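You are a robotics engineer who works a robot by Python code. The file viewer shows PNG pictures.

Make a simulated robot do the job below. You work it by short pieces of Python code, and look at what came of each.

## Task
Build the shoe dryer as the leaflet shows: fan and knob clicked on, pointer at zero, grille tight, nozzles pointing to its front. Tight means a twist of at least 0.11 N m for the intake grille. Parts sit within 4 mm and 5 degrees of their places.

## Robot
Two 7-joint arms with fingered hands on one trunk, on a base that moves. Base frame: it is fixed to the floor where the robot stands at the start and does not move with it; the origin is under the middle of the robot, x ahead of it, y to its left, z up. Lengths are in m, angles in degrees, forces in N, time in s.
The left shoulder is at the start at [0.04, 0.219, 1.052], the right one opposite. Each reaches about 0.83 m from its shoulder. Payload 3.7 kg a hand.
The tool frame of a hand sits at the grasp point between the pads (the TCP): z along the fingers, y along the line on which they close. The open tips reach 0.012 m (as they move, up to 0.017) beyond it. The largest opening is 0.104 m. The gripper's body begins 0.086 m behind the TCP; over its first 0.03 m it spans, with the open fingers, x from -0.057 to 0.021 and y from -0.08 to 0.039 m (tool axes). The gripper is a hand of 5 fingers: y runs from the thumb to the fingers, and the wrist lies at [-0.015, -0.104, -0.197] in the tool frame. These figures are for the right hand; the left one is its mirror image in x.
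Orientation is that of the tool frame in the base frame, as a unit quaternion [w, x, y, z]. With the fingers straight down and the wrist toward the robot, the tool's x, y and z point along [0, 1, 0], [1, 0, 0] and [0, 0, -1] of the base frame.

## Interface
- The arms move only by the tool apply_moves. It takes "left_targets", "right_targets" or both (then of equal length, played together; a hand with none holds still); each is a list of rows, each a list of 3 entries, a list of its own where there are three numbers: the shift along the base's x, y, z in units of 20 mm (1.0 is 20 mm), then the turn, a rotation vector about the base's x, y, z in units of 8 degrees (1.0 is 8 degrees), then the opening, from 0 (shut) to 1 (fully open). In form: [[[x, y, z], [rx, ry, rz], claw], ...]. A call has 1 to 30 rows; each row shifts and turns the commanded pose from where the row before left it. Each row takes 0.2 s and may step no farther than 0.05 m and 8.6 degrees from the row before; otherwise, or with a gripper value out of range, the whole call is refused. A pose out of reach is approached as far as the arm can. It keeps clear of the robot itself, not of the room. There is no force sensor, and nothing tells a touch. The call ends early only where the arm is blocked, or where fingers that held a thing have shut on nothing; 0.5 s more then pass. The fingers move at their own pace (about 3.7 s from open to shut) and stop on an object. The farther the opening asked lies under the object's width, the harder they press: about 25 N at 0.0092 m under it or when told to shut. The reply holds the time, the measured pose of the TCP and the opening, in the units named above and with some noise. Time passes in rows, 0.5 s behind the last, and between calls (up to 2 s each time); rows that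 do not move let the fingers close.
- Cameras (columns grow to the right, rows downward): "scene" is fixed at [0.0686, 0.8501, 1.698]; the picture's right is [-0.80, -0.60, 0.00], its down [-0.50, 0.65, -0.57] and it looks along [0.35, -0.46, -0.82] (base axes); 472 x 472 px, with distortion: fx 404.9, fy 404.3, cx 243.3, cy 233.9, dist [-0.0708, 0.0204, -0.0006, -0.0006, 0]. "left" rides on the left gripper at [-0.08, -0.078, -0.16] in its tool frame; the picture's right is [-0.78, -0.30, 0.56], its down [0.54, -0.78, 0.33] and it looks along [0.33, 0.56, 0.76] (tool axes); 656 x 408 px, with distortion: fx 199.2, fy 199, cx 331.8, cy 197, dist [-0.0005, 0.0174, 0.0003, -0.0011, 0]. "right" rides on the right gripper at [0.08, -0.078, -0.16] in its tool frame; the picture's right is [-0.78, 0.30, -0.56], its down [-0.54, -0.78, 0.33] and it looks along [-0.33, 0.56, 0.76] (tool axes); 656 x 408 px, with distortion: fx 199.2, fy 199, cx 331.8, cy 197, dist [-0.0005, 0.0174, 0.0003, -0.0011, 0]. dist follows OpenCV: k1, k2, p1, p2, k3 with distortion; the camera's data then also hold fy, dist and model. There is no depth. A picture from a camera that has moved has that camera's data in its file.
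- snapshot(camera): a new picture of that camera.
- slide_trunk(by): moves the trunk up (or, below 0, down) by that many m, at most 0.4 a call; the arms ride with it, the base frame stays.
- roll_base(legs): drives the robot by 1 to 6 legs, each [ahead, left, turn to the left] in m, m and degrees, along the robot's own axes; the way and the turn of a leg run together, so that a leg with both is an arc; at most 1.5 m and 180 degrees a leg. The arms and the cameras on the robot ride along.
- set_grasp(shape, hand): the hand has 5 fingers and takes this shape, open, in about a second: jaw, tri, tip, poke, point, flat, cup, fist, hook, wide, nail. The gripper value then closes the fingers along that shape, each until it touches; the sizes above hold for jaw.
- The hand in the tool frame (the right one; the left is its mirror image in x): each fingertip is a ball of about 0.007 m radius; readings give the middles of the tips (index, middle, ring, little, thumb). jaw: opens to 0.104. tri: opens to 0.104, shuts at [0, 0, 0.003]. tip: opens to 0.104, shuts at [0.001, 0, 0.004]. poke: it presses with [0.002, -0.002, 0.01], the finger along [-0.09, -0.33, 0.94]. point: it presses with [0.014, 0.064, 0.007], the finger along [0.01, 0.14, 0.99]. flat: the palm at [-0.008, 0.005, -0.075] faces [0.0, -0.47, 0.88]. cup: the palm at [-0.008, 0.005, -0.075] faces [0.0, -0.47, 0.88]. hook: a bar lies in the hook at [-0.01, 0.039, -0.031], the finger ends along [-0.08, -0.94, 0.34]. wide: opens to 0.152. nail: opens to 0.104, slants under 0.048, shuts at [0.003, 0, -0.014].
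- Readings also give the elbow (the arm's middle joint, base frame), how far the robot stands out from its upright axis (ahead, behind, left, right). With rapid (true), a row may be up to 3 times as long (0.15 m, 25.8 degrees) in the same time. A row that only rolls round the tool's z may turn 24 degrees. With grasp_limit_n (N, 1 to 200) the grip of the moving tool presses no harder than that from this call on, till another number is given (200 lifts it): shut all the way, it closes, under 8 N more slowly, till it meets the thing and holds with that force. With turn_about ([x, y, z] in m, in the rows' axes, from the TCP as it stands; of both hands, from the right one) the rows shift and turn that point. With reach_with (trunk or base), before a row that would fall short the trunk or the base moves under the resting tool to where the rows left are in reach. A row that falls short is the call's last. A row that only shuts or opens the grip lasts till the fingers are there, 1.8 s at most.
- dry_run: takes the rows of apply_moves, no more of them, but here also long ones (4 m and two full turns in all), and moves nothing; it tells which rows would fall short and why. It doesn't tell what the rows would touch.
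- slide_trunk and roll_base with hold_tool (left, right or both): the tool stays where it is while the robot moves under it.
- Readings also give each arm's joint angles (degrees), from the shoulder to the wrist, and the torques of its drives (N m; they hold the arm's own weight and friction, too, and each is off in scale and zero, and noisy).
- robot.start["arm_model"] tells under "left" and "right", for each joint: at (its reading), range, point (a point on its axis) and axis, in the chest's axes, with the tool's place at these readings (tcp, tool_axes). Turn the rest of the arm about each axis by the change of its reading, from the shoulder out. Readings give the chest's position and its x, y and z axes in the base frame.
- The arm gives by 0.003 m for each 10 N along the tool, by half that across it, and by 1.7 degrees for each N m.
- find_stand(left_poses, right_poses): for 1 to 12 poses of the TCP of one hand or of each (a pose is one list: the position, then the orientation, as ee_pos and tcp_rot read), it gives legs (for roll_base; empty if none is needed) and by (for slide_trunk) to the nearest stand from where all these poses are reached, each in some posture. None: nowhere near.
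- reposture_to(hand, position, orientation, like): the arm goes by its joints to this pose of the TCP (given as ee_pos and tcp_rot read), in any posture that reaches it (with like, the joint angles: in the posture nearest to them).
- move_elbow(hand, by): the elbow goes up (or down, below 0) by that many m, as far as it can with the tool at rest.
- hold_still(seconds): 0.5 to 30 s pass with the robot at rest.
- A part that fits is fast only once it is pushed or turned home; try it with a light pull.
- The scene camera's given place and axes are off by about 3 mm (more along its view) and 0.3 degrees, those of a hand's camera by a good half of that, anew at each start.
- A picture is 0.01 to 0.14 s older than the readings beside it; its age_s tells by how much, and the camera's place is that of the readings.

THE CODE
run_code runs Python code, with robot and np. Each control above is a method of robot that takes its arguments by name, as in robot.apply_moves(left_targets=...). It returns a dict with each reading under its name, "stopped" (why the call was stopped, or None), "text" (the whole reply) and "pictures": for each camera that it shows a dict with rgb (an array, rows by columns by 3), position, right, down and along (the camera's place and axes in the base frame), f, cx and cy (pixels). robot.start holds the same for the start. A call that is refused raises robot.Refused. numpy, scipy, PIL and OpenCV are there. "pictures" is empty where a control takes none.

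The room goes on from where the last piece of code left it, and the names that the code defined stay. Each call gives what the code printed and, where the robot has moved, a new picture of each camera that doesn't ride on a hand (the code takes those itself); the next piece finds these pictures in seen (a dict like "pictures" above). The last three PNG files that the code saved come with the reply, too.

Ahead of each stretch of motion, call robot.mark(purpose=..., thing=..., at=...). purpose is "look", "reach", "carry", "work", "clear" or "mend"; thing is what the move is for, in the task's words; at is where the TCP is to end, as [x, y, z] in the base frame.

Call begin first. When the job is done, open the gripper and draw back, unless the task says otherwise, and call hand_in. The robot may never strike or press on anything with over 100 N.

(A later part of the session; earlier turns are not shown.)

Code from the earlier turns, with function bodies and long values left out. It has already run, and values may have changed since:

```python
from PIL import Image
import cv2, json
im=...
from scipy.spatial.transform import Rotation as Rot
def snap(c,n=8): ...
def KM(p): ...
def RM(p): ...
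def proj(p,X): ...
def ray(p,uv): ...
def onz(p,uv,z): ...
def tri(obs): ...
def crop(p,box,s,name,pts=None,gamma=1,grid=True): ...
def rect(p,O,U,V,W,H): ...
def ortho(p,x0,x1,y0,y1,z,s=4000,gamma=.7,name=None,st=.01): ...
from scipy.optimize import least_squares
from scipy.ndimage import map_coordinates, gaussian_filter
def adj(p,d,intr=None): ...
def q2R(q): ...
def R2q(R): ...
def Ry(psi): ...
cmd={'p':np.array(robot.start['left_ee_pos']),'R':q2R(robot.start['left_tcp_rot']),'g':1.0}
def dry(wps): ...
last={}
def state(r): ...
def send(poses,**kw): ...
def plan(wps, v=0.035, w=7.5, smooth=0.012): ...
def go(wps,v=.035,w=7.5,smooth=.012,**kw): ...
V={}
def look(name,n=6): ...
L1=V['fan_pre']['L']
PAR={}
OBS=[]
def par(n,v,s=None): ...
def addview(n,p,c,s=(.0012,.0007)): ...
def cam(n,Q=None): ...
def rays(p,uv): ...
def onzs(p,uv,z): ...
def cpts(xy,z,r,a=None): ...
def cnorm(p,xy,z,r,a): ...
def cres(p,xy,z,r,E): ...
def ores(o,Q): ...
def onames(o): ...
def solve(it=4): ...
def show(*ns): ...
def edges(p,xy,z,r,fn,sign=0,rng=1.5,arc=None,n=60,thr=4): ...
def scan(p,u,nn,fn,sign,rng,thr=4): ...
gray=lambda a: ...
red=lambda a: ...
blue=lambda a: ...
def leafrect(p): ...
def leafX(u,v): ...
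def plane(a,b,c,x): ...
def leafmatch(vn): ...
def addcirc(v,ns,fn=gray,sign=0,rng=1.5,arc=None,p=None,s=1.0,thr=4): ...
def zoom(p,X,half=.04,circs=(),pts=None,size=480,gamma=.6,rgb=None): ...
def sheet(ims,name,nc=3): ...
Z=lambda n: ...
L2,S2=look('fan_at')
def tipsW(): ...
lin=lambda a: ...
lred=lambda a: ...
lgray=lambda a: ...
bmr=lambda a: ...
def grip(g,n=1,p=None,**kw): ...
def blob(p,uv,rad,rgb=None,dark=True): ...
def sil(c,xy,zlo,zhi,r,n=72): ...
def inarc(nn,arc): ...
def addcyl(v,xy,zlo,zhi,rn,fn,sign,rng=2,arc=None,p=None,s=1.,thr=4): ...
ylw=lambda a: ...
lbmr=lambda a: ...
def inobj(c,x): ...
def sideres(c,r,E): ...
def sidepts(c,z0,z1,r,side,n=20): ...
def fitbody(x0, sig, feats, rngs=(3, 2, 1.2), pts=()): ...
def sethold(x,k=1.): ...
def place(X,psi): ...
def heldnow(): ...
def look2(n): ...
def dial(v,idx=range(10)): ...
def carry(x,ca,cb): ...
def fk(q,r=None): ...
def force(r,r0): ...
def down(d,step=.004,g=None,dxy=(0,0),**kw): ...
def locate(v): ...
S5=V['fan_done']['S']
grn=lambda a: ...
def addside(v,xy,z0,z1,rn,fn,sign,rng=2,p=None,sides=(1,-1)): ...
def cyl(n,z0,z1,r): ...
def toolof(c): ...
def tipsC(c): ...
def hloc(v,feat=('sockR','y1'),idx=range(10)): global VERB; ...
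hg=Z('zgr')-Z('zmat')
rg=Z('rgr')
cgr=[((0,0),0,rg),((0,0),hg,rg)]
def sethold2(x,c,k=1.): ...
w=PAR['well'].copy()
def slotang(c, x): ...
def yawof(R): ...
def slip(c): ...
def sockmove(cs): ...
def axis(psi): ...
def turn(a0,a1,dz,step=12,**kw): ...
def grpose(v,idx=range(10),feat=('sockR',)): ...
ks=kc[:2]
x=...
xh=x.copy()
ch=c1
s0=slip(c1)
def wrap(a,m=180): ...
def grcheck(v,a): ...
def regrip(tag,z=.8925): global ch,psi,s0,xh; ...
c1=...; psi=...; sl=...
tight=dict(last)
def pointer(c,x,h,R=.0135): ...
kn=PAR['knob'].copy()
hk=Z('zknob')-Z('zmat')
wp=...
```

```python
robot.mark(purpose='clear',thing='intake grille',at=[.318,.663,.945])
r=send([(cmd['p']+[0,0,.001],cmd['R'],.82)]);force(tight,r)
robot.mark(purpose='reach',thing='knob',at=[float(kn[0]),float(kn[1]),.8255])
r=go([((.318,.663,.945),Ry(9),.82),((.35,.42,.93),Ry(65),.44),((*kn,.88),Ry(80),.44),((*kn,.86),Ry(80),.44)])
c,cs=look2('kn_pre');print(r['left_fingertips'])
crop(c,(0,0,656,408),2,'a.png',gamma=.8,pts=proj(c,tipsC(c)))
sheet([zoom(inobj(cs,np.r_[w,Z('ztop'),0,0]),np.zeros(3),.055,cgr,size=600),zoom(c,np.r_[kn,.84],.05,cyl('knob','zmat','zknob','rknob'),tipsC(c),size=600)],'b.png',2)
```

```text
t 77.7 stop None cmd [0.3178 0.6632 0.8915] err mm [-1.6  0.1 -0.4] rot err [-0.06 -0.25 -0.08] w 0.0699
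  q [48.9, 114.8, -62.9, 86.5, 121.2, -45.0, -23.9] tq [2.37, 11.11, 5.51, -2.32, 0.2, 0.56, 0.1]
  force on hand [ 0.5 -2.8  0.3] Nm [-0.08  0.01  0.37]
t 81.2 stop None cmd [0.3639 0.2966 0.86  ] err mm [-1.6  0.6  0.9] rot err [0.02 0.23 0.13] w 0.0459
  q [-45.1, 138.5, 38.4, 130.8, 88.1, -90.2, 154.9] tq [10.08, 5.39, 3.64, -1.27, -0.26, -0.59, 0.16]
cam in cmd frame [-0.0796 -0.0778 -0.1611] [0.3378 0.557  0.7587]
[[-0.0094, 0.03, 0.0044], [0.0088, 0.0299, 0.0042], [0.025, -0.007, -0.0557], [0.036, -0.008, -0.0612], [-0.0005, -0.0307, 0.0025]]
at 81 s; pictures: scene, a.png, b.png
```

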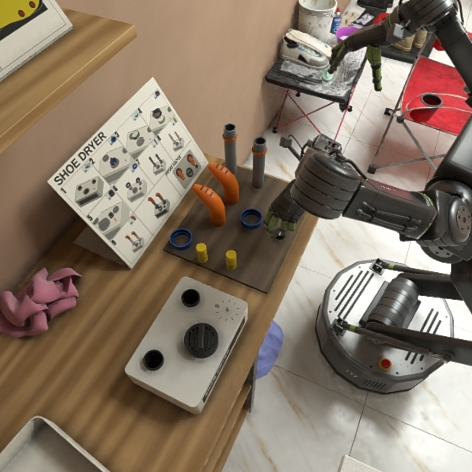

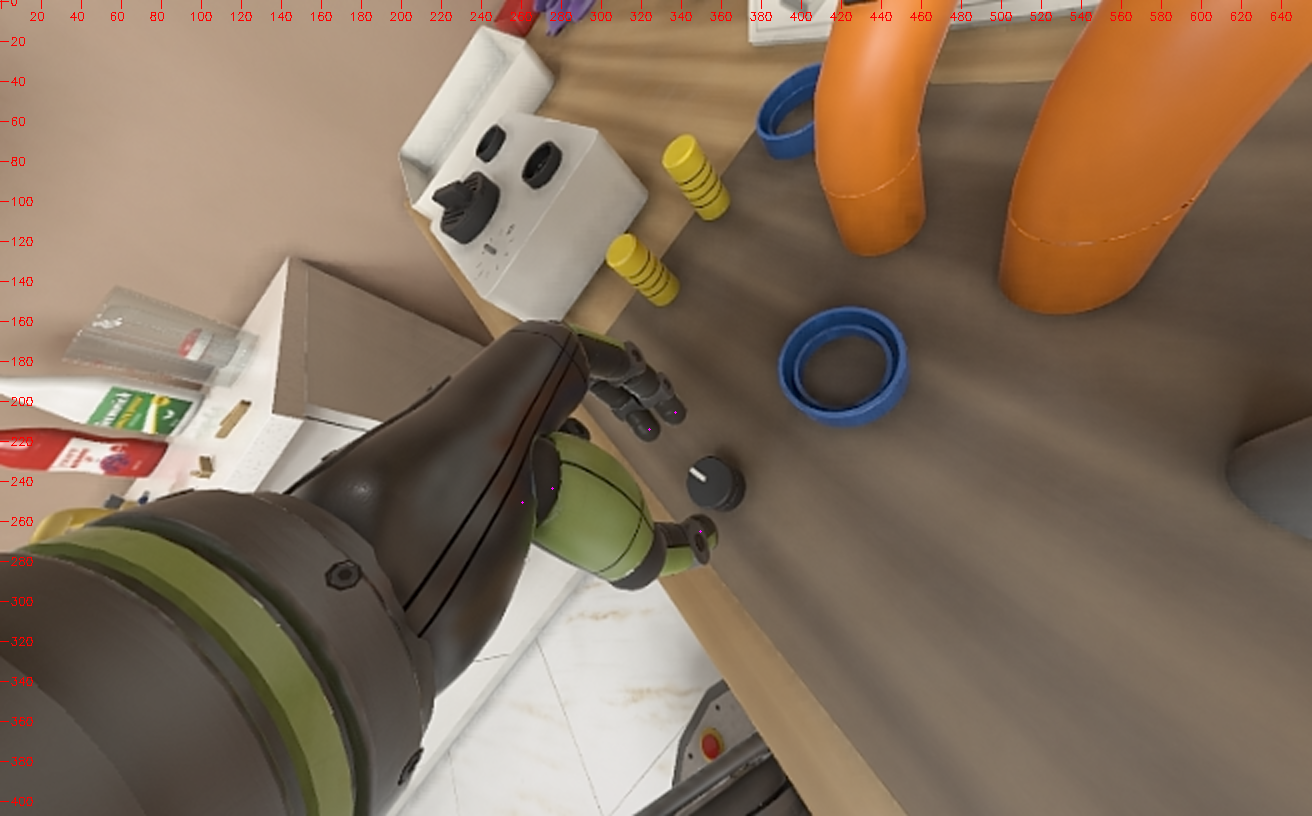

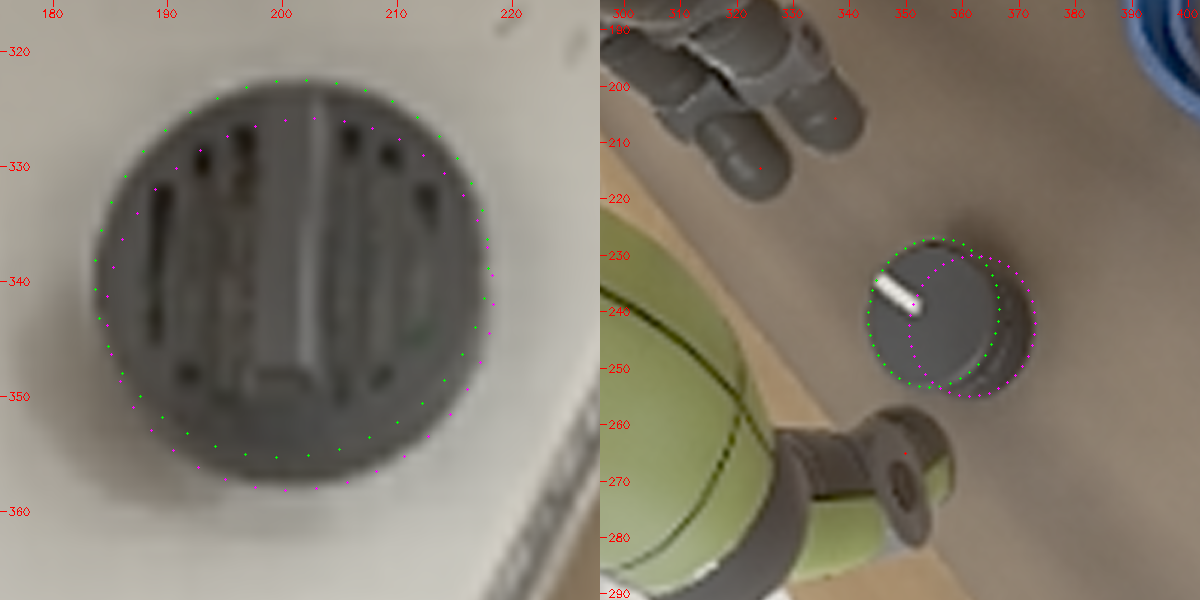

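```python
v='kn_pre';c=hloc(v,('sockR','sockL','y1','y2','rB'),[]);addcyl(v,'knob','zmat','zknob','rknob',red,1,1.5)
OBS[:]=[o for o in OBS if not(o[1] or '').startswith(('gr_u','gr_v','gr_on'))]
solve(2);show('mL','knob','zknob','rknob','zmat','rB','rA','y1','y2','ztop','well','sockL','sockR')
c=cam(v);off=toolof(c)[0]-cmd['p'];print(off);kn=PAR['knob'].copy();hk=Z('zknob')-Z('zmat');rk=Z('rknob')
tgt=np.r_[kn,Z('zmat')+.0145]-off*[1,1,.5]
r=go([(tgt,Ry(80),.38)],v=.012)
r=grip(0,1,grasp_limit_n=12);print(r['left_fingertips'])
cg,cs=look2('kn_grip');cg=hloc('kn_grip',('sockR','y1','y2','rB'),[])
xg=fitbody(np.r_[kn,Z('zmat'),0,0],[.003,.003,.0007,.015,.015],[(cg,'far',hk,rk,red,1,[(150,220)]),(cg,'near',0,rk,red,1,(-30,70))])
ck=[((0,0),0,rk),((0,0),hk,rk)];print(pointer(cg,xg,hk+.0005))
sheet([zoom(inobj(c,xg),np.zeros(3),.035,ck,size=600) for c in (cg,cs)],'b.png',2)
```

```text
kn_pre tool-cmd [-0.7  1.1  0.2] rms [0.28, 0.1, 0.17, 0.2, 0.24, 0.24, 0.18, 0.29, 0.42, 0.14]
cost 439.0 obs 489
mL [ 0.7 -0.9 -3.4 -1.2 -0.8  1.1] +- [1.  0.9 0.9 1.  0.7 1.4]
knob [363.8 296.7] +- [0.3 0.4]
zknob [828.2] +- [1.8]
rknob [14.1] +- [0.1]
zmat [811.4] +- [1.8]
rB [454.3 302.9] +- [0.4 0.4]
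rA [562.  469.6] +- [0.4 0.4]
y1 [481.3 478.1] +- [0.3 0.3]
y2 [409.3 449.7] +- [0.3 0.3]
ztop [876.6] +- [1.8]
well [318.7 664.3] +- [0.3 0.3]
sockL [371.3 755.2] +- [0.3 0.4]
sockR [403.6 602.7] +- [0.3 0.3]
[-0.0007  0.0012  0.0001]
t 82.7 stop None cmd [0.3645 0.2954 0.8259] err mm [-0.4  0.1  0.5] rot err [0.13 0.22 0.13] w 0.0394
  q [-50.5, 140.5, 36.5, 130.4, 83.8, -87.0, 159.1] tq [10.93, 3.99, 3.04, -0.75, -0.37, -0.7, 0.19]
t 84.2 stop None cmd [0.3645 0.2954 0.8259] err mm [-0.5  0.1  0.7] rot err [0.13 0.22 0.13] w 0.022
  q [-50.4, 140.4, 36.5, 130.4, 83.8, -87.0, 159.1] tq [10.36, 4.35, 2.99, -1.15, -0.32, -0.76, 0.17]
[[-0.009, 0.0156, 0.004], [0.0087, 0.0173, 0.0038], [0.0255, -0.0074, -0.0602], [0.0358, -0.008, -0.0653], [0.0, -0.0189, 0.0027]]
cam in cmd frame [-0.0812 -0.0786 -0.1609] [0.3373 0.5556 0.7599]
kn_grip tool-cmd [-0.2 -0.1  0.3] rms [0.32, 0.15, 0.24, 0.31, 0.24, 0.27, 0.3, 0.16]
body [363.1 295.  810.8] tilt [-0.1  1. ] sd [0.4 0.5 0.8] [0.9 1.5] [(15, -0.12, 0.43), (19, -0.16, 0.38)]
(np.float64(111.7), np.float64(111.2), np.float64(8.5))
at 84 s; pictures: scene, b.png
```

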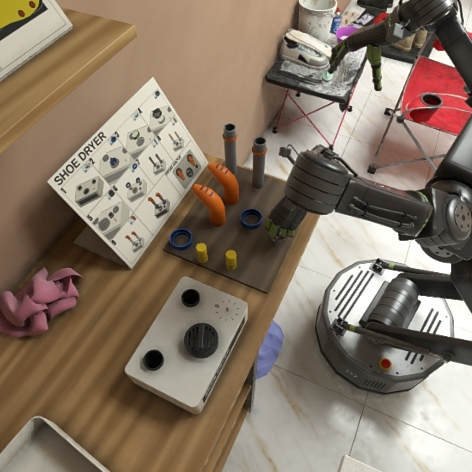

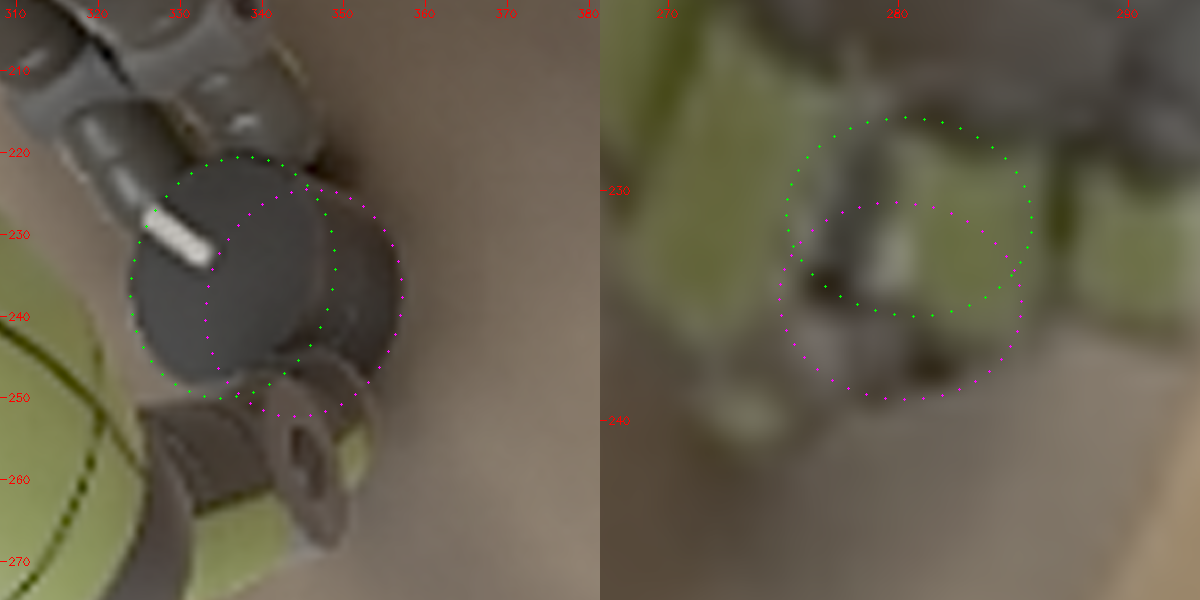

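```python
D=np.array([PAR['d%d'%i] for i in range(10)]);ks=least_squares(lambda x:np.hypot(*(D[1:]-x[:2]).T)-x[2],[.32,.57,.02]).x[:2]
dS=PAR['sockL']-PAR['sockR'];HY=np.degrees(np.arctan2(dS[1],dS[0]))-90;print(ks,HY)
sethold2(xg,cg,0)
robot.mark(purpose='carry',thing='knob',at=[float(ks[0]),float(ks[1]),.892])
OFF=np.array([.0007,.0008,0])
r=go([((*cmd['p'][:2],.895),Ry(80),0),((.34,.40,.925),Ry(35),0),(*place(np.r_[ks,.912]-OFF,-18),0),(*place(np.r_[ks,.894]-OFF,-19),0)])
c,cs=look2('kn_hover');c=hloc('kn_hover',('y1','y2','rB'),[2,3,4])
crop(c,(0,0,656,408),2,'a.png',gamma=.8)
x0=carry(xg,cg,c);print(x0)
x=fitbody(x0,[.002,.002,.0007,.015,.015],[(c,'far',hk,rk,lgray,1,[(160,225)]),(c,'near',0,rk,lgray,1,(-25,65))]);print(pointer(c,x,hk+.0005),'to shaft',(ks-x[:2])*1000)
sheet([zoom(inobj(k,x),np.zeros(3),.04,ck,size=600) for k in (c,cs)],'b.png',2)
```

```text
[0.3214 0.575 ] 11.93210370257033
held {'p': array([ 0.001 , -0.0005,  0.0153]), 'a': array([ 0.,  0., -1.])}
t 89.0 stop None cmd [0.3209 0.5731 0.9093] err mm [-0.1 -1.6 -0.4] rot err [0.03 0.16 0.2 ] w 0.0205
  q [-11.2, 63.0, 56.6, 94.9, 82.9, -101.1, -31.3] tq [4.51, 15.47, 4.09, 2.16, 0.29, 0.71, 0.12]
cam in cmd frame [-0.0809 -0.0756 -0.1596] [0.3368 0.5521 0.7626]
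kn_hover dial 3 [0.4849 0.1524]
kn_hover dial 3 [-0.0856 -0.0631]
kn_hover tool-cmd [ 1.6 -0.8 -0.9] rms [0.21, 0.09, 0.11, 0.17, 0.16, 0.15, 0.17, 0.22, 0.16]
[0.3223 0.5735 0.8931 0.0142 0.0035]
body [322.1 573.  894.1] tilt [0.7 0.2] sd [0.5 0.3 0.8] [0.8 0.9] [(14, 0.12, 0.13), (18, 0.09, 0.12)]
(np.float64(15.1), np.float64(11.8), np.float64(8.5)) to shaft [-0.6312  2.0559]
at 89 s; pictures: scene, a.png, b.png
```

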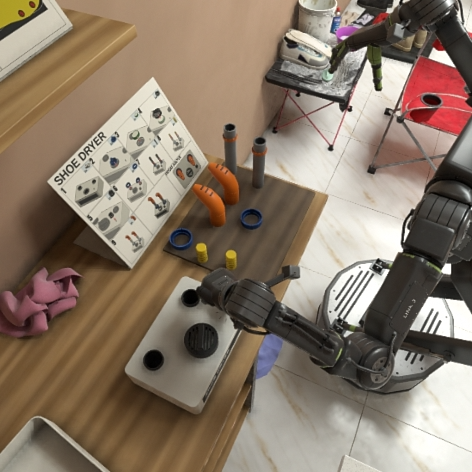

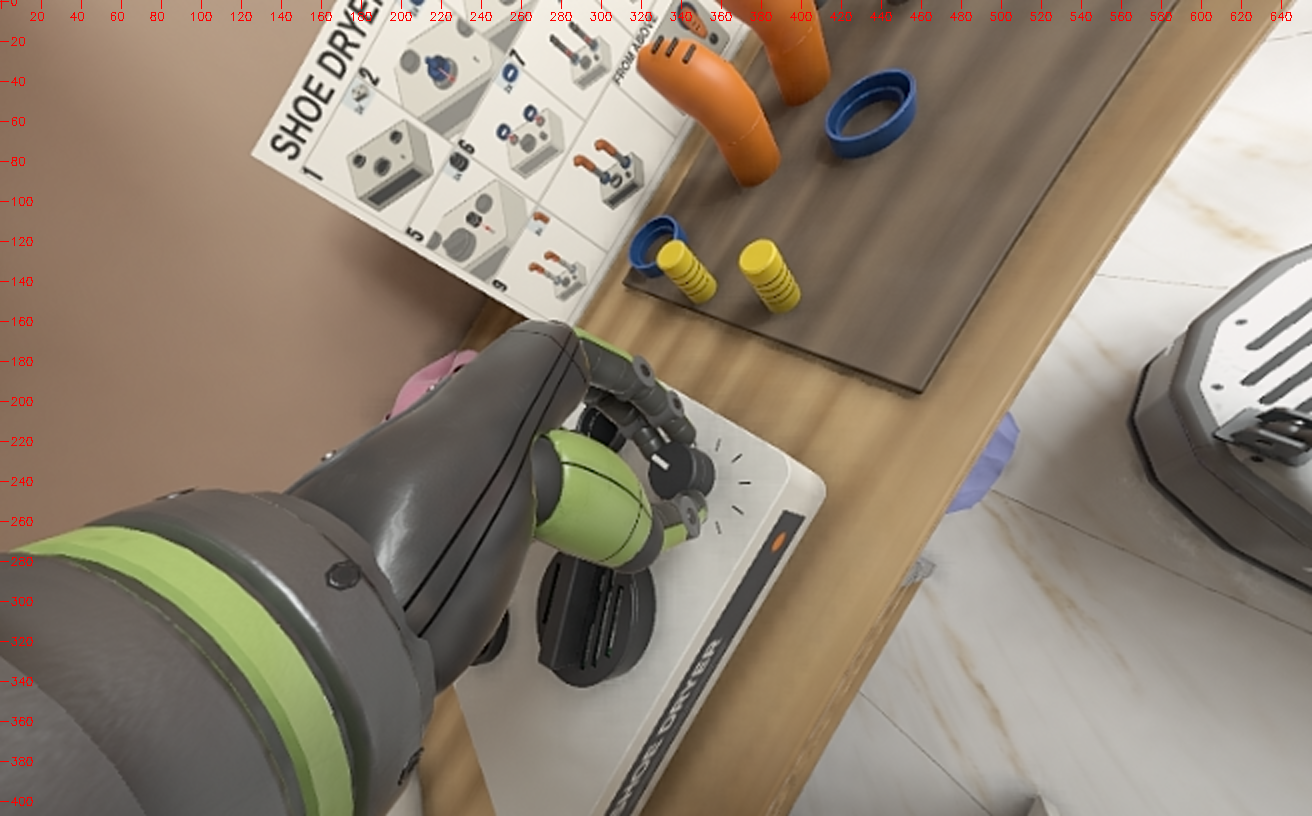

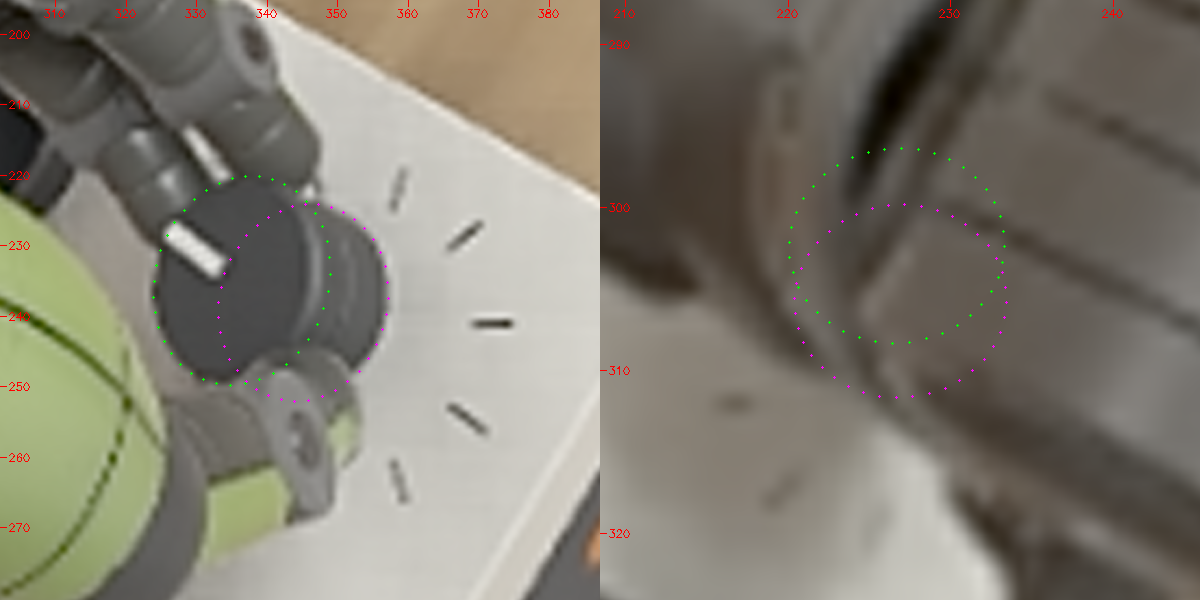

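```python
base=dict(last);xh=(x+x0)/2;ch=c
p=cmd['p'].copy()
r=send([(p+[-.0007,.0018,-d],cmd['R'],0) for d in(.002,.005,.008,.0115)]);force(r,base)
def kncheck(v):
    c,cs=look2(v);c=hloc(v,('y1','y2','rB'),[3,4,5]);x0=carry(xh,ch,c);print('hand',x0)
    x=fitbody(x0,[.002,.002,.0007,.015,.015],[(c,'far',hk,rk,lgray,1,[(160,225)]),(c,'near',0,rk,lgray,1,(-25,65))]);print(pointer(c,x,hk+.0005),'to shaft',(ks-x[:2])*1000)
    return c,x
c1,x1=kncheck('kn_1')
sheet([zoom(inobj(c1,x1),np.zeros(3),.04,ck,size=600)],'b.png',1)
```

```text
t 90.1 stop None cmd [0.3202 0.5749 0.8978] err mm [-0.1 -1.   1.1] rot err [0.09 0.07 0.2 ] w 0.0204
  q [-11.6, 61.7, 56.5, 94.7, 82.1, -100.5, -32.6] tq [3.92, 14.61, 4.08, 2.56, 0.24, 0.66, 0.1]
  force on hand [0.1 0.2 0.7] Nm [-0.04  0.02 -0.01]
cam in cmd frame [-0.0804 -0.0768 -0.1602] [0.3371 0.5536 0.7615]
kn_1 dial 3 [0.5801 0.7426]
kn_1 dial 3 [-0.0277  0.0507]
kn_1 tool-cmd [ 1.4 -0.2 -0. ] rms [0.12, 0.24, 0.16, 0.14, 0.24, 0.19, 0.15, 0.16, 0.19]
hand [0.3212 0.5756 0.8829 0.0127 0.0013]
body [320.9 575.3 883.3] tilt [0.7 0.1] sd [0.4 0.2 0.6] [0.8 0.9] [(14, 0.09, 0.13), (18, 0.06, 0.13)]
(np.float64(14.6), np.float64(13.6), np.float64(8.4)) to shaft [ 0.5495 -0.2723]
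at 90 s; pictures: scene, b.png
```

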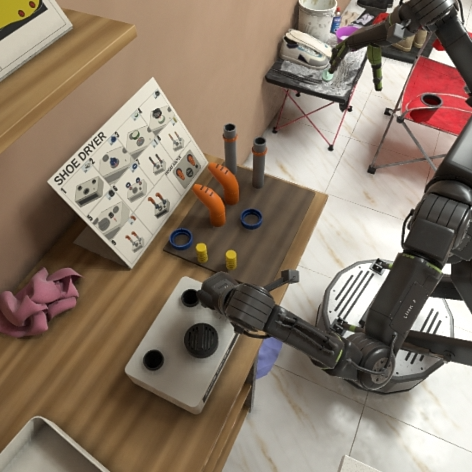

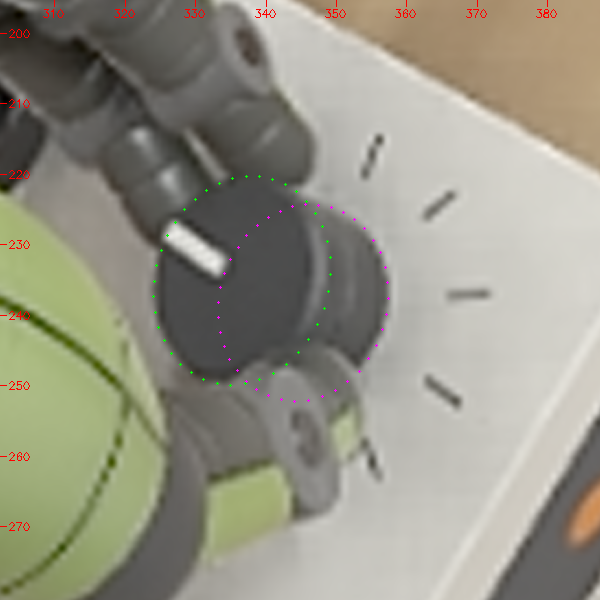

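```python
robot.mark(purpose='work',thing='knob',at=[.3204,.5747,.892])
base=dict(last);p=cmd['p'].copy()
r=send([(p+[.0002,-.0002,-d],Ry(-20),0) for d in(.0025,.005,.0075)],grasp_limit_n=18);force(r,base)
c2,x2=kncheck('kn_2')
sheet([zoom(inobj(c2,x2),np.zeros(3),.04,ck,size=600)],'b.png',1)
```

```text
t 91.0 stop None cmd [0.3204 0.5747 0.8903] err mm [-0.9 -1.2  2. ] rot err [ 0.07 -0.09  0.3 ] w 0.0197
  q [-11.7, 61.1, 56.2, 94.4, 82.2, -100.1, -34.0] tq [2.65, 13.38, 3.49, 2.18, 0.09, 0.23, 0.0]
  force on hand [ 1.  -0.   2.8] Nm [0.   0.02 0.08]
cam in cmd frame [-0.081  -0.0766 -0.1627] [0.3399 0.5555 0.7589]
kn_2 dial 2 [-0.5333 -0.053 ]
kn_2 dial 2 [-0.1617 -0.0685]
kn_2 tool-cmd [ 1.  -0.6  2.2] rms [0.13, 0.06, 0.17, 0.16, 0.17, 0.2, 0.21, 0.16]
hand [ 0.3212  0.5751  0.8776  0.0139 -0.0019]
body [321.2 574.9 878.3] tilt [ 0.8 -0.1] sd [0.5 0.3 0.7] [0.8 0.9] [(14, 0.1, 0.13), (18, 0.07, 0.13)]
(np.float64(14.8), np.float64(13.2), np.float64(8.3)) to shaft [0.2085 0.137 ]
at 91 s; pictures: scene, b.png
```

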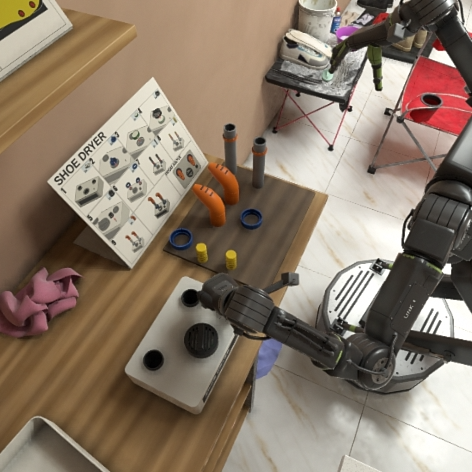

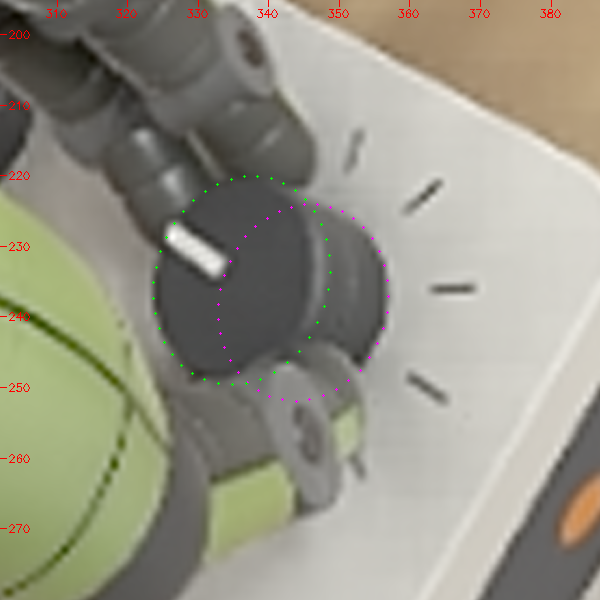

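```python
p=cmd['p'].copy()
r=send([(p+[0,0,-d],Ry(-21.3),0) for d in(.001,.0035,.0062)]);force(r,base)
c3,x3=kncheck('kn_3')
zz=toolof(c3)[0][2]
r=down(cmd['p'][2]-(zz+.0033),.004);force(r,base)
c4_,x4=kncheck('kn_4')
sheet([zoom(inobj(k,x_),np.zeros(3),.04,ck,size=600) for k,x_ in((c3,x3),(c4_,x4))],'b.png',2)
```

```text
t 91.9 stop None cmd [0.3204 0.5747 0.8841] err mm [-0.4 -1.4  8.2] rot err [ 0.03 -0.25  0.2 ] w 0.0203
  q [-11.5, 61.3, 55.8, 93.4, 82.9, -100.1, -35.7] tq [0.4, 10.68, 0.98, 1.15, -0.5, -0.26, -0.06]
  force on hand [ 0.1 -0.1 11.3] Nm [-0.01  0.01  0.06]
cam in cmd frame [-0.082  -0.078  -0.1696] [0.3372 0.5593 0.7573]
kn_3 dial 2 [ 0.2914 -0.7972]
kn_3 dial 2 [-0.1214 -0.0088]
kn_3 tool-cmd [ 0.8 -0.5  7.7] rms [0.02, 0.07, 0.16, 0.18, 0.16, 0.18, 0.19, 0.21]
hand [ 0.321   0.5751  0.8769  0.0116 -0.005 ]
body [320.8 574.9 878.8] tilt [ 0.7 -0.3] sd [0.6 0.3 0.9] [0.8 0.9] [(15, 0.15, 0.2), (18, 0.1, 0.12)]
(np.float64(14.5), np.float64(13.4), np.float64(8.3)) to shaft [0.5808 0.1398]
t 92.8 stop None cmd [0.3204 0.5747 0.8951] err mm [-1.4 -1.4 -1.6] rot err [-0.29  0.22  0.27] w 0.0196
  q [-11.2, 61.9, 55.5, 93.2, 83.3, -100.7, -35.1] tq [5.53, 15.96, 5.0, 3.15, 0.37, 1.34, 0.11]
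  force on hand [-1.8 -0.6 -3.5] Nm [-0.03 -0.01 -0.02]
cam in cmd frame [-0.0773 -0.0766 -0.1601] [0.3295 0.5537 0.7647]
kn_4 dial 2 [-1.7028  0.8812]
kn_4 dial 2 [-0.1731  0.0027]
kn_4 tool-cmd [ 1.2 -0.4 -2.5] rms [0.15, 0.07, 0.13, 0.23, 0.24, 0.2, 0.18, 0.18]
hand [0.3213 0.5751 0.8778 0.0052 0.0051]
body [320.9 574.8 878.3] tilt [0.3 0.3] sd [0.4 0.2 0.7] [0.8 0.9] [(15, 0.12, 0.27), (18, 0.06, 0.11)]
(np.float64(13.8), np.float64(13.0), np.float64(8.5)) to shaft [0.5053 0.2196]
at 93 s; pictures: scene, b.png
```

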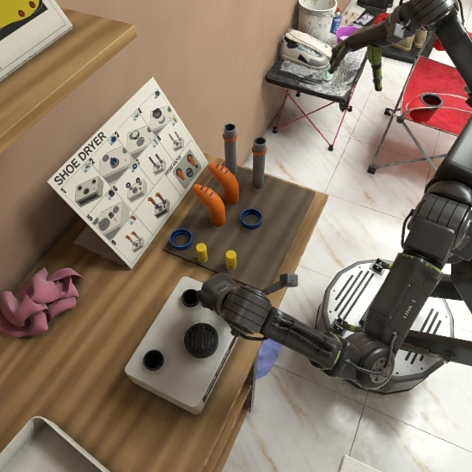

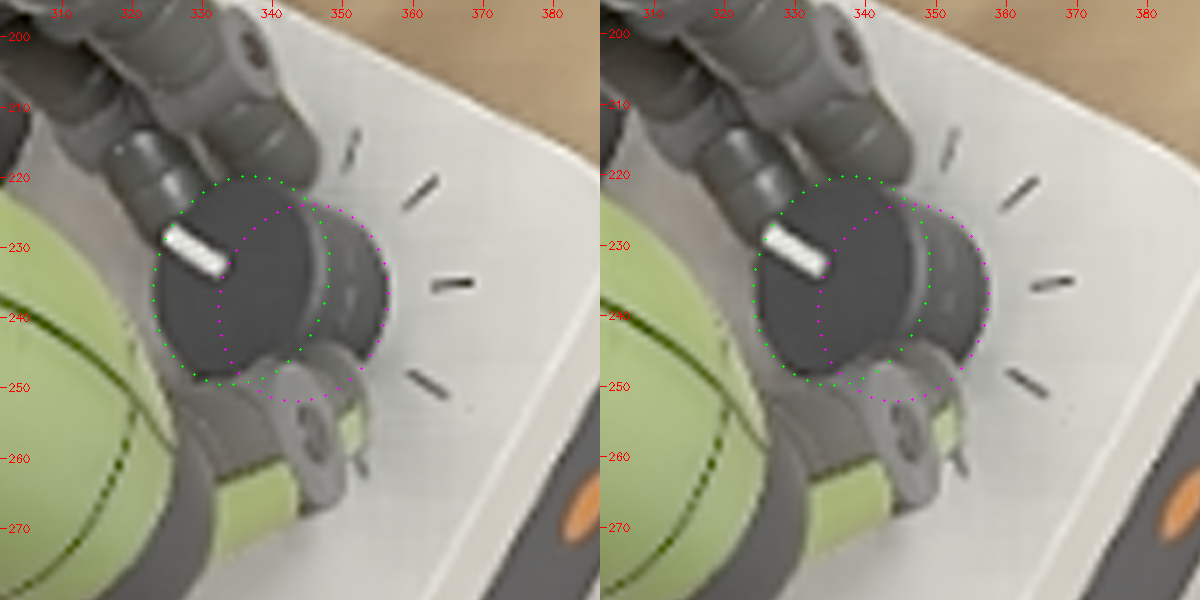

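```python
org=lambda a:(a[...,0]-a[...,2])/(a.sum(-1)+20)*300
par('n1',onzs(cam('L2'),(362,170),Z('zmat'))[0,:2]);par('n2',onzs(cam('L2'),(396,108),Z('zmat'))[0,:2]);par('rn',.0205);print(PAR['n1'],PAR['n2'])
for it in range(3):
    VERB=it==2;g=[5,2.5,1.5][it]
    for n in('n1','n2'):
        for v in['L0','L1','L2','kn_pre','R0','S']+(['fil_pre'] if n=='n2' else []):
            addcyl(v,n,'zmat','zy','rn',org,-1,g,p=S5 if v=='S' else None)
    OBS[:]=[o for o in OBS if o[2] not in(('n1','zy','rn'),('n2','zy','rn'))]
    os_=[o for o in OBS if 'rn' in o[2]]
    def rs(y):
        PAR['n1'][:]=y[:2];PAR['n2'][:]=y[2:4];PAR['rn'][:]=y[4];return np.concatenate([ores(o,PAR) for o in os_])
    y=least_squares(rs,np.r_[PAR['n1'],PAR['n2'],Z('rn')],loss='soft_l1',f_scale=.5,x_scale=.001).x;rs(y);print(y)
VERB=False
Image.fromarray(np.hstack([crop(L1,(330,45,480,185),5,None),crop(L2,(245,0,395,140),5,None)])).save('a.png')
crop(V['gr_pre']['L'],(240,60,380,180),7,'b.png');crop(S5,(180,150,260,235),10,'c.png');
```

```text
[0.5304 0.3603] [0.5476 0.2751]
[0.5275 0.3578 0.5452 0.2751 0.0212]
[0.5276 0.3578 0.5453 0.2751 0.0213]
L0 ('n1', 'zmat', 'rn') 33 mean -0.01 sd 0.38
L0 ('n1', 'zy', 'rn') 16 mean 0.58 sd 0.71
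L1 ('n1', 'zmat', 'rn') 32 mean 0.10 sd 0.39
L1 ('n1', 'zy', 'rn') 12 mean 0.26 sd 0.56
L2 ('n1', 'zmat', 'rn') 32 mean -0.10 sd 0.59
L2 ('n1', 'zy', 'rn') 10 mean 0.18 sd 0.49
kn_pre ('n1', 'zmat', 'rn') 32 mean -0.12 sd 0.61
kn_pre ('n1', 'zy', 'rn') 9 mean 0.36 sd 0.81
R0 ('n1', 'zmat', 'rn') 35 mean -0.26 sd 0.53
R0 ('n1', 'zy', 'rn') 15 mean 0.35 sd 0.87
S ('n1', 'zmat', 'rn') 34 mean -0.46 sd 0.49
S ('n1', 'zy', 'rn') 15 mean 0.66 sd 0.77
L0 ('n2', 'zmat', 'rn') 32 mean -0.09 sd 0.52
L0 ('n2', 'zy', 'rn') 13 mean 0.36 sd 0.74
L1 ('n2', 'zmat', 'rn') 32 mean 0.35 sd 0.62
L1 ('n2', 'zy', 'rn') 11 mean 0.29 sd 0.70
L2 ('n2', 'zmat', 'rn') 33 mean -0.03 sd 0.68
L2 ('n2', 'zy', 'rn') 9 mean -0.01 sd 0.85
kn_pre ('n2', 'zmat', 'rn') 33 mean 0.02 sd 0.48
kn_pre ('n2', 'zy', 'rn') 5 mean 0.17 sd 1.05
R0 ('n2', 'zmat', 'rn') 34 mean -0.01 sd 0.54
R0 ('n2', 'zy', 'rn') 17 mean -0.05 sd 0.98
S ('n2', 'zmat', 'rn') 28 mean -0.49 sd 0.47
S ('n2', 'zy', 'rn') 13 mean 0.79 sd 0.43
fil_pre ('n2', 'zmat', 'rn') 32 mean -0.11 sd 0.61
fil_pre ('n2', 'zy', 'rn') 12 mean 0.13 sd 0.62
[0.5275 0.3578 0.5452 0.275  0.0212]
at 93 s; pictures: a.png, b.png, c.png
```

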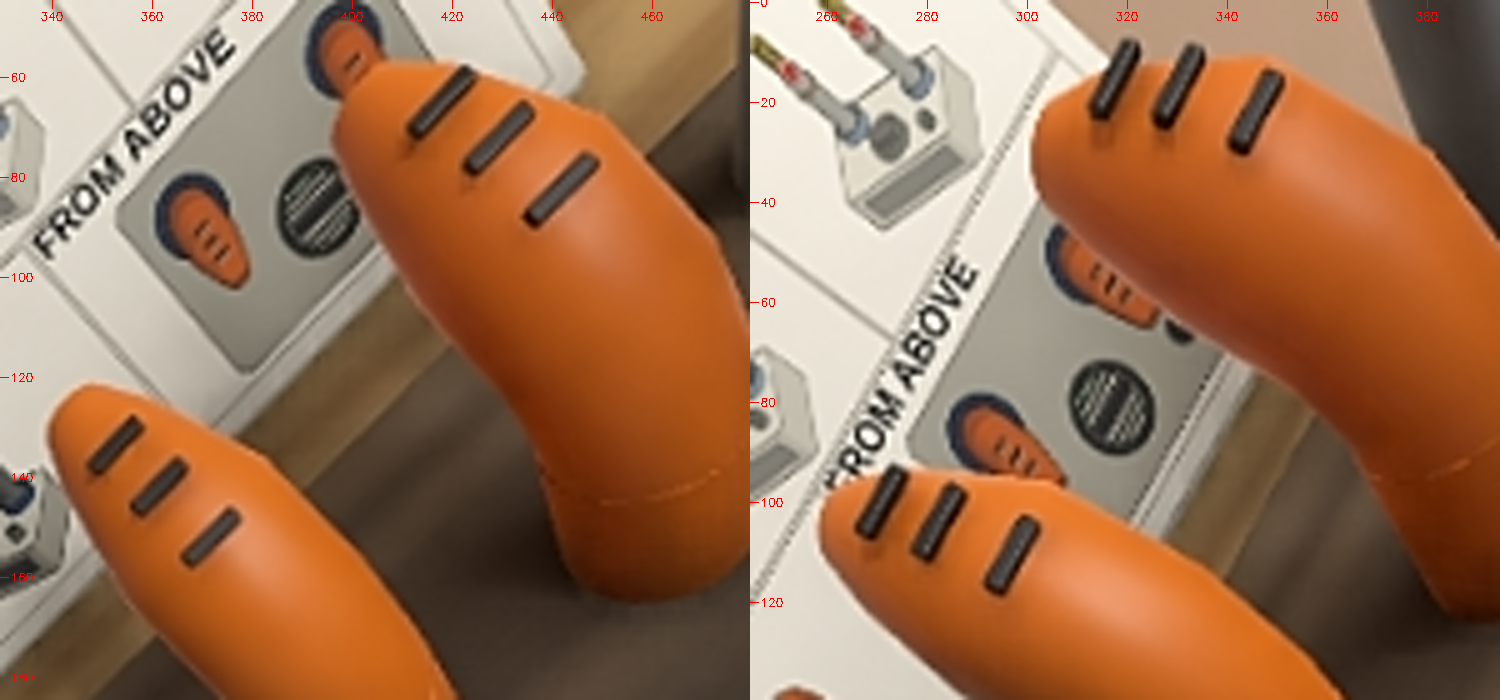

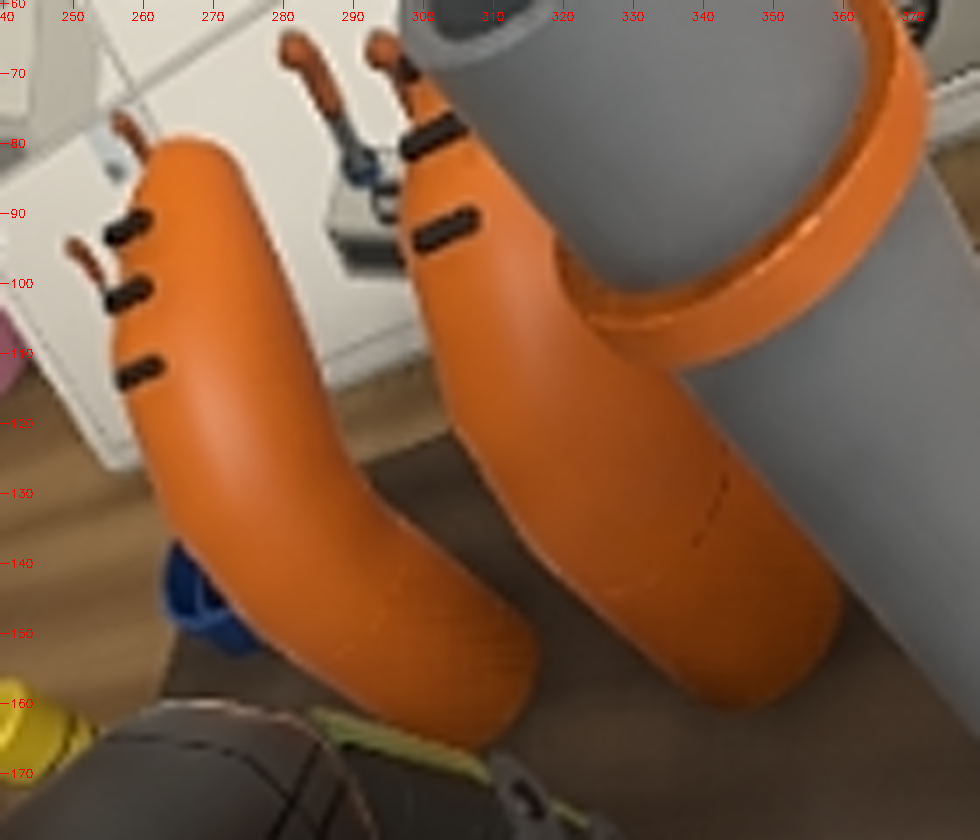

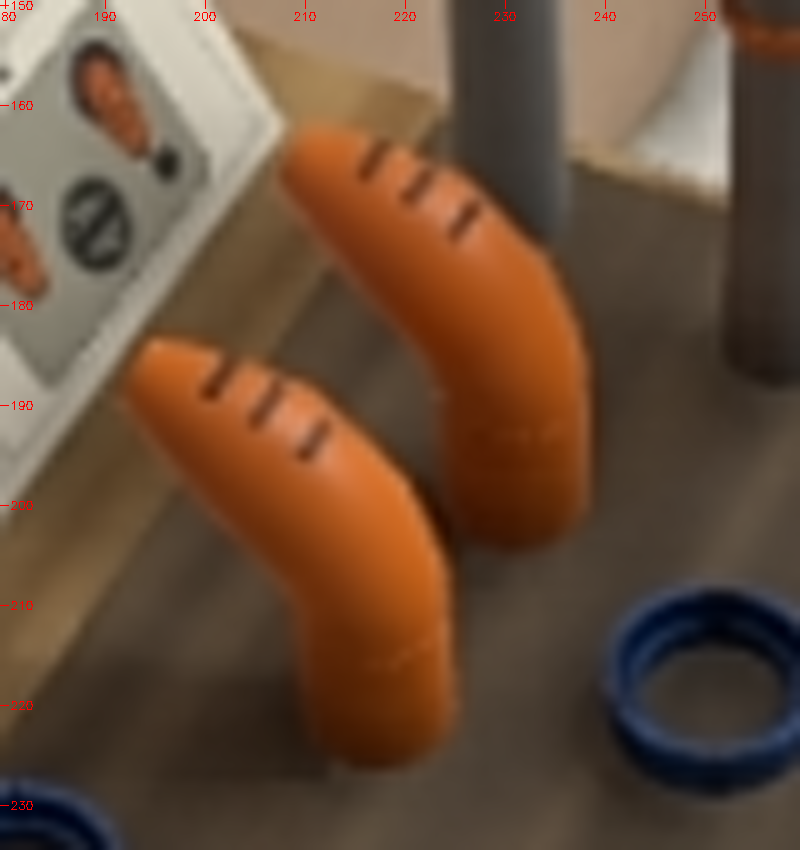

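```python
B={'n1':{'L1':[(352.7,133.5),(361.5,141.7),(371.7,151.9)],'L2':[(270.9,99.9),(282.5,103.9),(297.1,110.5)],'gr_pre':[(257.8,92.1),(257.8,101.8),(259.4,112.6)],'S':[(201.6,187.5),(206.3,189.9),(210.9,193.5)]},
'n2':{'L1':[(417.7,64.9),(429.3,72.1),(441.7,82.3)],'L2':[(317.5,15.5),(330.3,16.7),(345.9,21.9)],'gr_pre':[None,(301.5,78.9),(303.2,92.5)],'S':[(216.9,165.5),(221.4,168.2),(226,171.6)]}}
NY={};BARS={}
for n in B:
    Xs=[]
    for i in range(3):
        X,e=tri([(cam(v),u[i]) for v,u in B[n].items() if u[i]]);d=X-np.r_[PAR[n],Z('zmat')];Xs.append(d);print(n,d*1000,np.degrees(np.arctan2(d[1],d[0])),np.abs(e).max())
    m=np.sum(Xs,0);NY[n]=np.degrees(np.arctan2(m[1],m[0]));BARS[n]=Rot.from_euler('z',-NY[n],degrees=True).apply(Xs)
print(NY,BARS)
gx,gy,gz=np.meshgrid(np.arange(-.03,.09,.001),np.arange(-.035,.0355,.001),np.arange(0,.14,.001),indexing='ij');G=np.c_[gx.ravel(),gy.ravel(),gz.ravel()];ok=np.ones(len(G),bool)
from scipy.ndimage import binary_closing
for v in['L0','L1','L2','fil_pre','gr_pre','kn_pre','kn_grip','kn_hover','R0','S']:
    c=cam(v);rgb=S5['rgb'] if v=='S' else c['rgb'];M=binary_closing(np.pad((rgb[...,0]>1.45*rgb[...,1])&(rgb[...,0]>2.1*rgb[...,2]),6,mode='edge'),iterations=2)[6:-6,6:-6].astype(float)
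    for n in B:
        for sg in(1,-1):
            i=np.where(ok)[0];X=Rot.from_euler('z',NY[n],degrees=True).apply(G[i]*[1,sg,1])+np.r_[PAR[n],Z('zmat')];u=proj(c,X)
            ok[i]=map_coordinates(M,[u[:,1],u[:,0]],order=1,cval=1)>.1 if not(v=='fil_pre' and n=='n1') and not(v=='gr_pre' and n=='n2') else True
H=ok.reshape(gx.shape)
import matplotlib;matplotlib.use('Agg');import matplotlib.pyplot as plt
fig,ax=plt.subplots(1,2,figsize=(14,8));im=ax[0].imshow(H.sum(1).T,origin='lower',extent=[-30.5,89.5,-.5,139.5],cmap='nipy_spectral');plt.colorbar(im);ax[1].imshow(H.any(0).T,origin='lower',extent=[-35.5,35.5,-.5,139.5]);plt.savefig('a.png')
```

```text
n1 [ 38.0622   9.3554 117.8484] 13.809085280837856 0.3
n1 [ 25.2211   6.4124 113.8328] 14.265105007352549 0.1
n1 [ 12.5428   3.8974 106.7308] 17.26154940219699 0.2
n2 [ 38.1559   8.8198 118.0061] 13.015391583861941 0.2
n2 [ 25.0912   6.1268 113.9249] 13.722000322450754 0.3
n2 [ 12.1053   3.3863 106.863 ] 15.628104573396032 0.4
{'n1': np.float64(14.53912077109923), 'n2': np.float64(13.674079981500038)} {'n1': array([[ 0.0392, -0.0005,  0.1178],
       [ 0.026 , -0.0001,  0.1138],
       [ 0.0131,  0.0006,  0.1067]]), 'n2': array([[ 0.0392, -0.0005,  0.118 ],
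       [ 0.0258,  0.    ,  0.1139],
       [ 0.0126,  0.0004,  0.1069]])}
Traceback (most recent call last):
  File "code57", line 20, in <module>
    import matplotlib;matplotlib.use('Agg');import matplotlib.pyplot as plt
    ^^^^^^^^^^^^^^^^^
ModuleNotFoundError: No module named 'matplotlib'
at 93 s; pictures: none, as the robot has not moved
```

```python
W_=H.sum(1).T[::-1];a=cv2.applyColorMap((W_*4.5).clip(0,255).astype(np.uint8),cv2.COLORMAP_JET)[...,::-1];a=cv2.resize(a,None,fx=6,fy=6,interpolation=cv2.INTER_NEAREST).copy()
for x in range(-30,90,10):
    for z in range(0,140,10):
        cv2.circle(a,((x+30)*6+3,(139-z)*6+3),1,(255,255,255),-1);k=H.sum(1)[x+30,z]
        if k: cv2.putText(a,str(k),((x+30)*6+5,(139-z)*6),0,.4,(0,0,0),1)
        if x==-30: cv2.putText(a,str(z),(2,(139-z)*6),0,.4,(255,255,255),1)
    cv2.putText(a,str(x),((x+30)*6,12),0,.4,(255,255,255),1)
Image.fromarray(a).save('a.png')
rB=PAR['rB'];cr=[(rB,Z('zr'),Z('rring')),(rB,Z('zr'),.027),(rB,Z('zmat'),.0222),(rB,Z('zmat')+.010,.0222)]
sheet([zoom(cam(v),np.r_[rB,.82],.036,cr,size=600) for v in('L1','kn_pre')],'b.png',2)
```

```text
at 93 s; pictures: a.png, b.png
```

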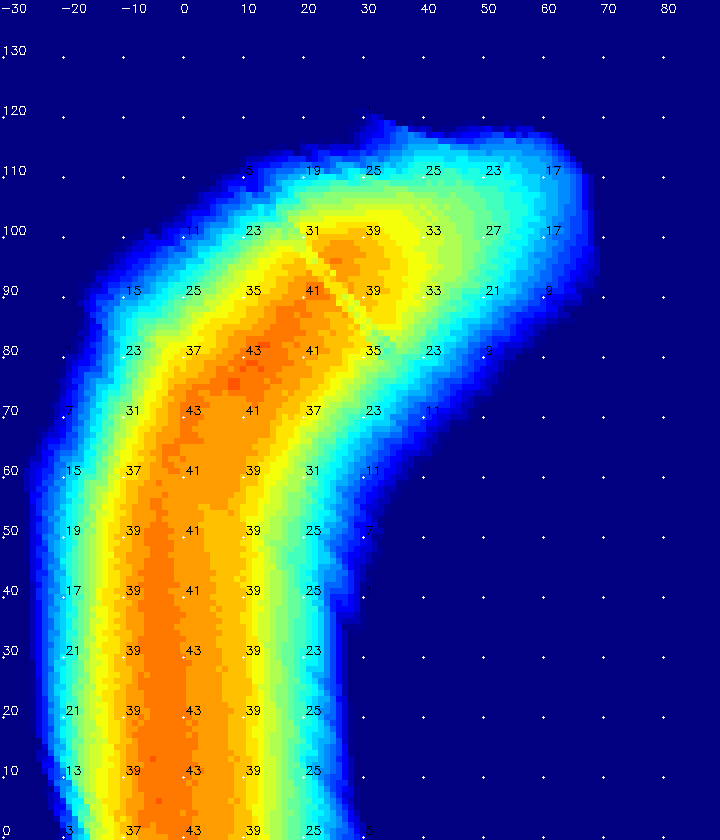

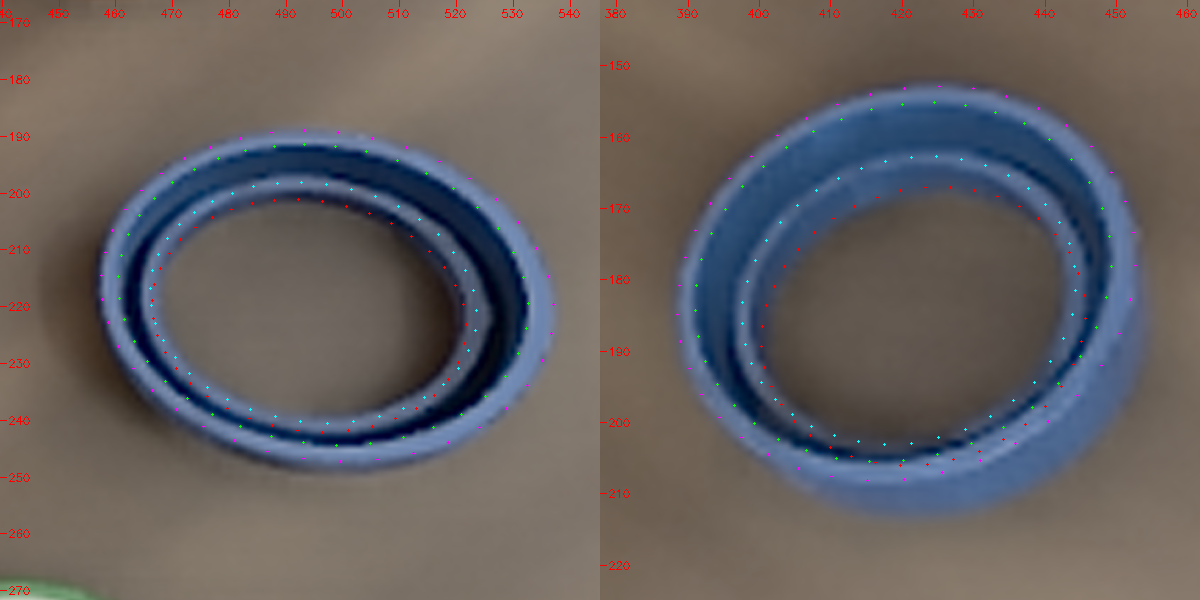

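```python
rA=PAR['rA'].copy();sL=PAR['sockL'].copy();sR=PAR['sockR'].copy()
d=dry([((.32,.575,.94),Ry(-21)),((*rA,.92),Ry(-42)),((*rA,.827),Ry(-42)),((*rA,.92),Ry(-42)),((*sL,.93),Ry(40)),((*sL,.89),Ry(40))]);print(d['text'])
assert 'every row' in d['text']
robot.mark(purpose='clear',thing='knob',at=[.3204,.5747,.935])
r=send([(np.r_[cmd['p'][:2],.8925],cmd['R'],.4)]*2)
robot.mark(purpose='reach',thing='drip ring',at=[float(rA[0]),float(rA[1]),.827])
r=go([((.3204,.5747,.94),Ry(-21.3),.75),((*rA,.92),Ry(-42),.75),((*rA,.865),Ry(-42),.75)])
c,cs=look2('rA_pre');print(r['left_fingertips'])
crop(c,(0,0,656,408),2,'a.png',gamma=.8,pts=proj(c,tipsC(c)))
xk=np.r_[ks,.878,0,0];print(pointer(cs,xk,hk+.0005))
sheet([zoom(inobj(cs,xk),np.zeros(3),.04,ck,size=600),zoom(c,np.r_[rA,.84],.07,cyl('rA','zmat','zr','rring'),tipsC(c),size=600)],'b.png',2)
```

```text
every row is in reach
left fingertips at the last pose, as now bent (base frame): [[0.388, 0.758, 0.886], [0.377, 0.771, 0.886], [0.351, 0.77, 0.956], [0.343, 0.779, 0.96], [0.357, 0.741, 0.887]]
t 93.6 stop None cmd [0.3204 0.5747 0.8925] err mm [-1.  -1.9  1.1] rot err [-0.25 -0.03  0.11] w 0.0357
  q [-11.2, 61.7, 55.6, 93.5, 83.2, -100.6, -35.1] tq [4.51, 15.31, 3.74, 2.4, 0.43, 0.53, 0.11]
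t 97.4 stop None cmd [0.562  0.4696 0.865 ] err mm [ 0.1 -1.3 -0.6] rot err [-0.36 -0.04  0.41] w 0.0771
  q [-62.6, 123.7, 38.6, 55.6, 153.5, -57.2, -66.7] tq [13.46, 6.21, 4.22, -2.91, 0.51, 0.23, 0.12]
cam in cmd frame [-0.0805 -0.078  -0.1626] [0.3361 0.556  0.7601]
[[-0.0082, 0.046, 0.0032], [0.0079, 0.0459, 0.0041], [0.025, -0.0075, -0.0561], [0.0357, -0.0084, -0.0616], [-0.0003, -0.0468, 0.0028]]
(np.float64(7.4), np.float64(13.1), np.float64(8.2))
at 97 s; pictures: scene, a.png, b.png
```

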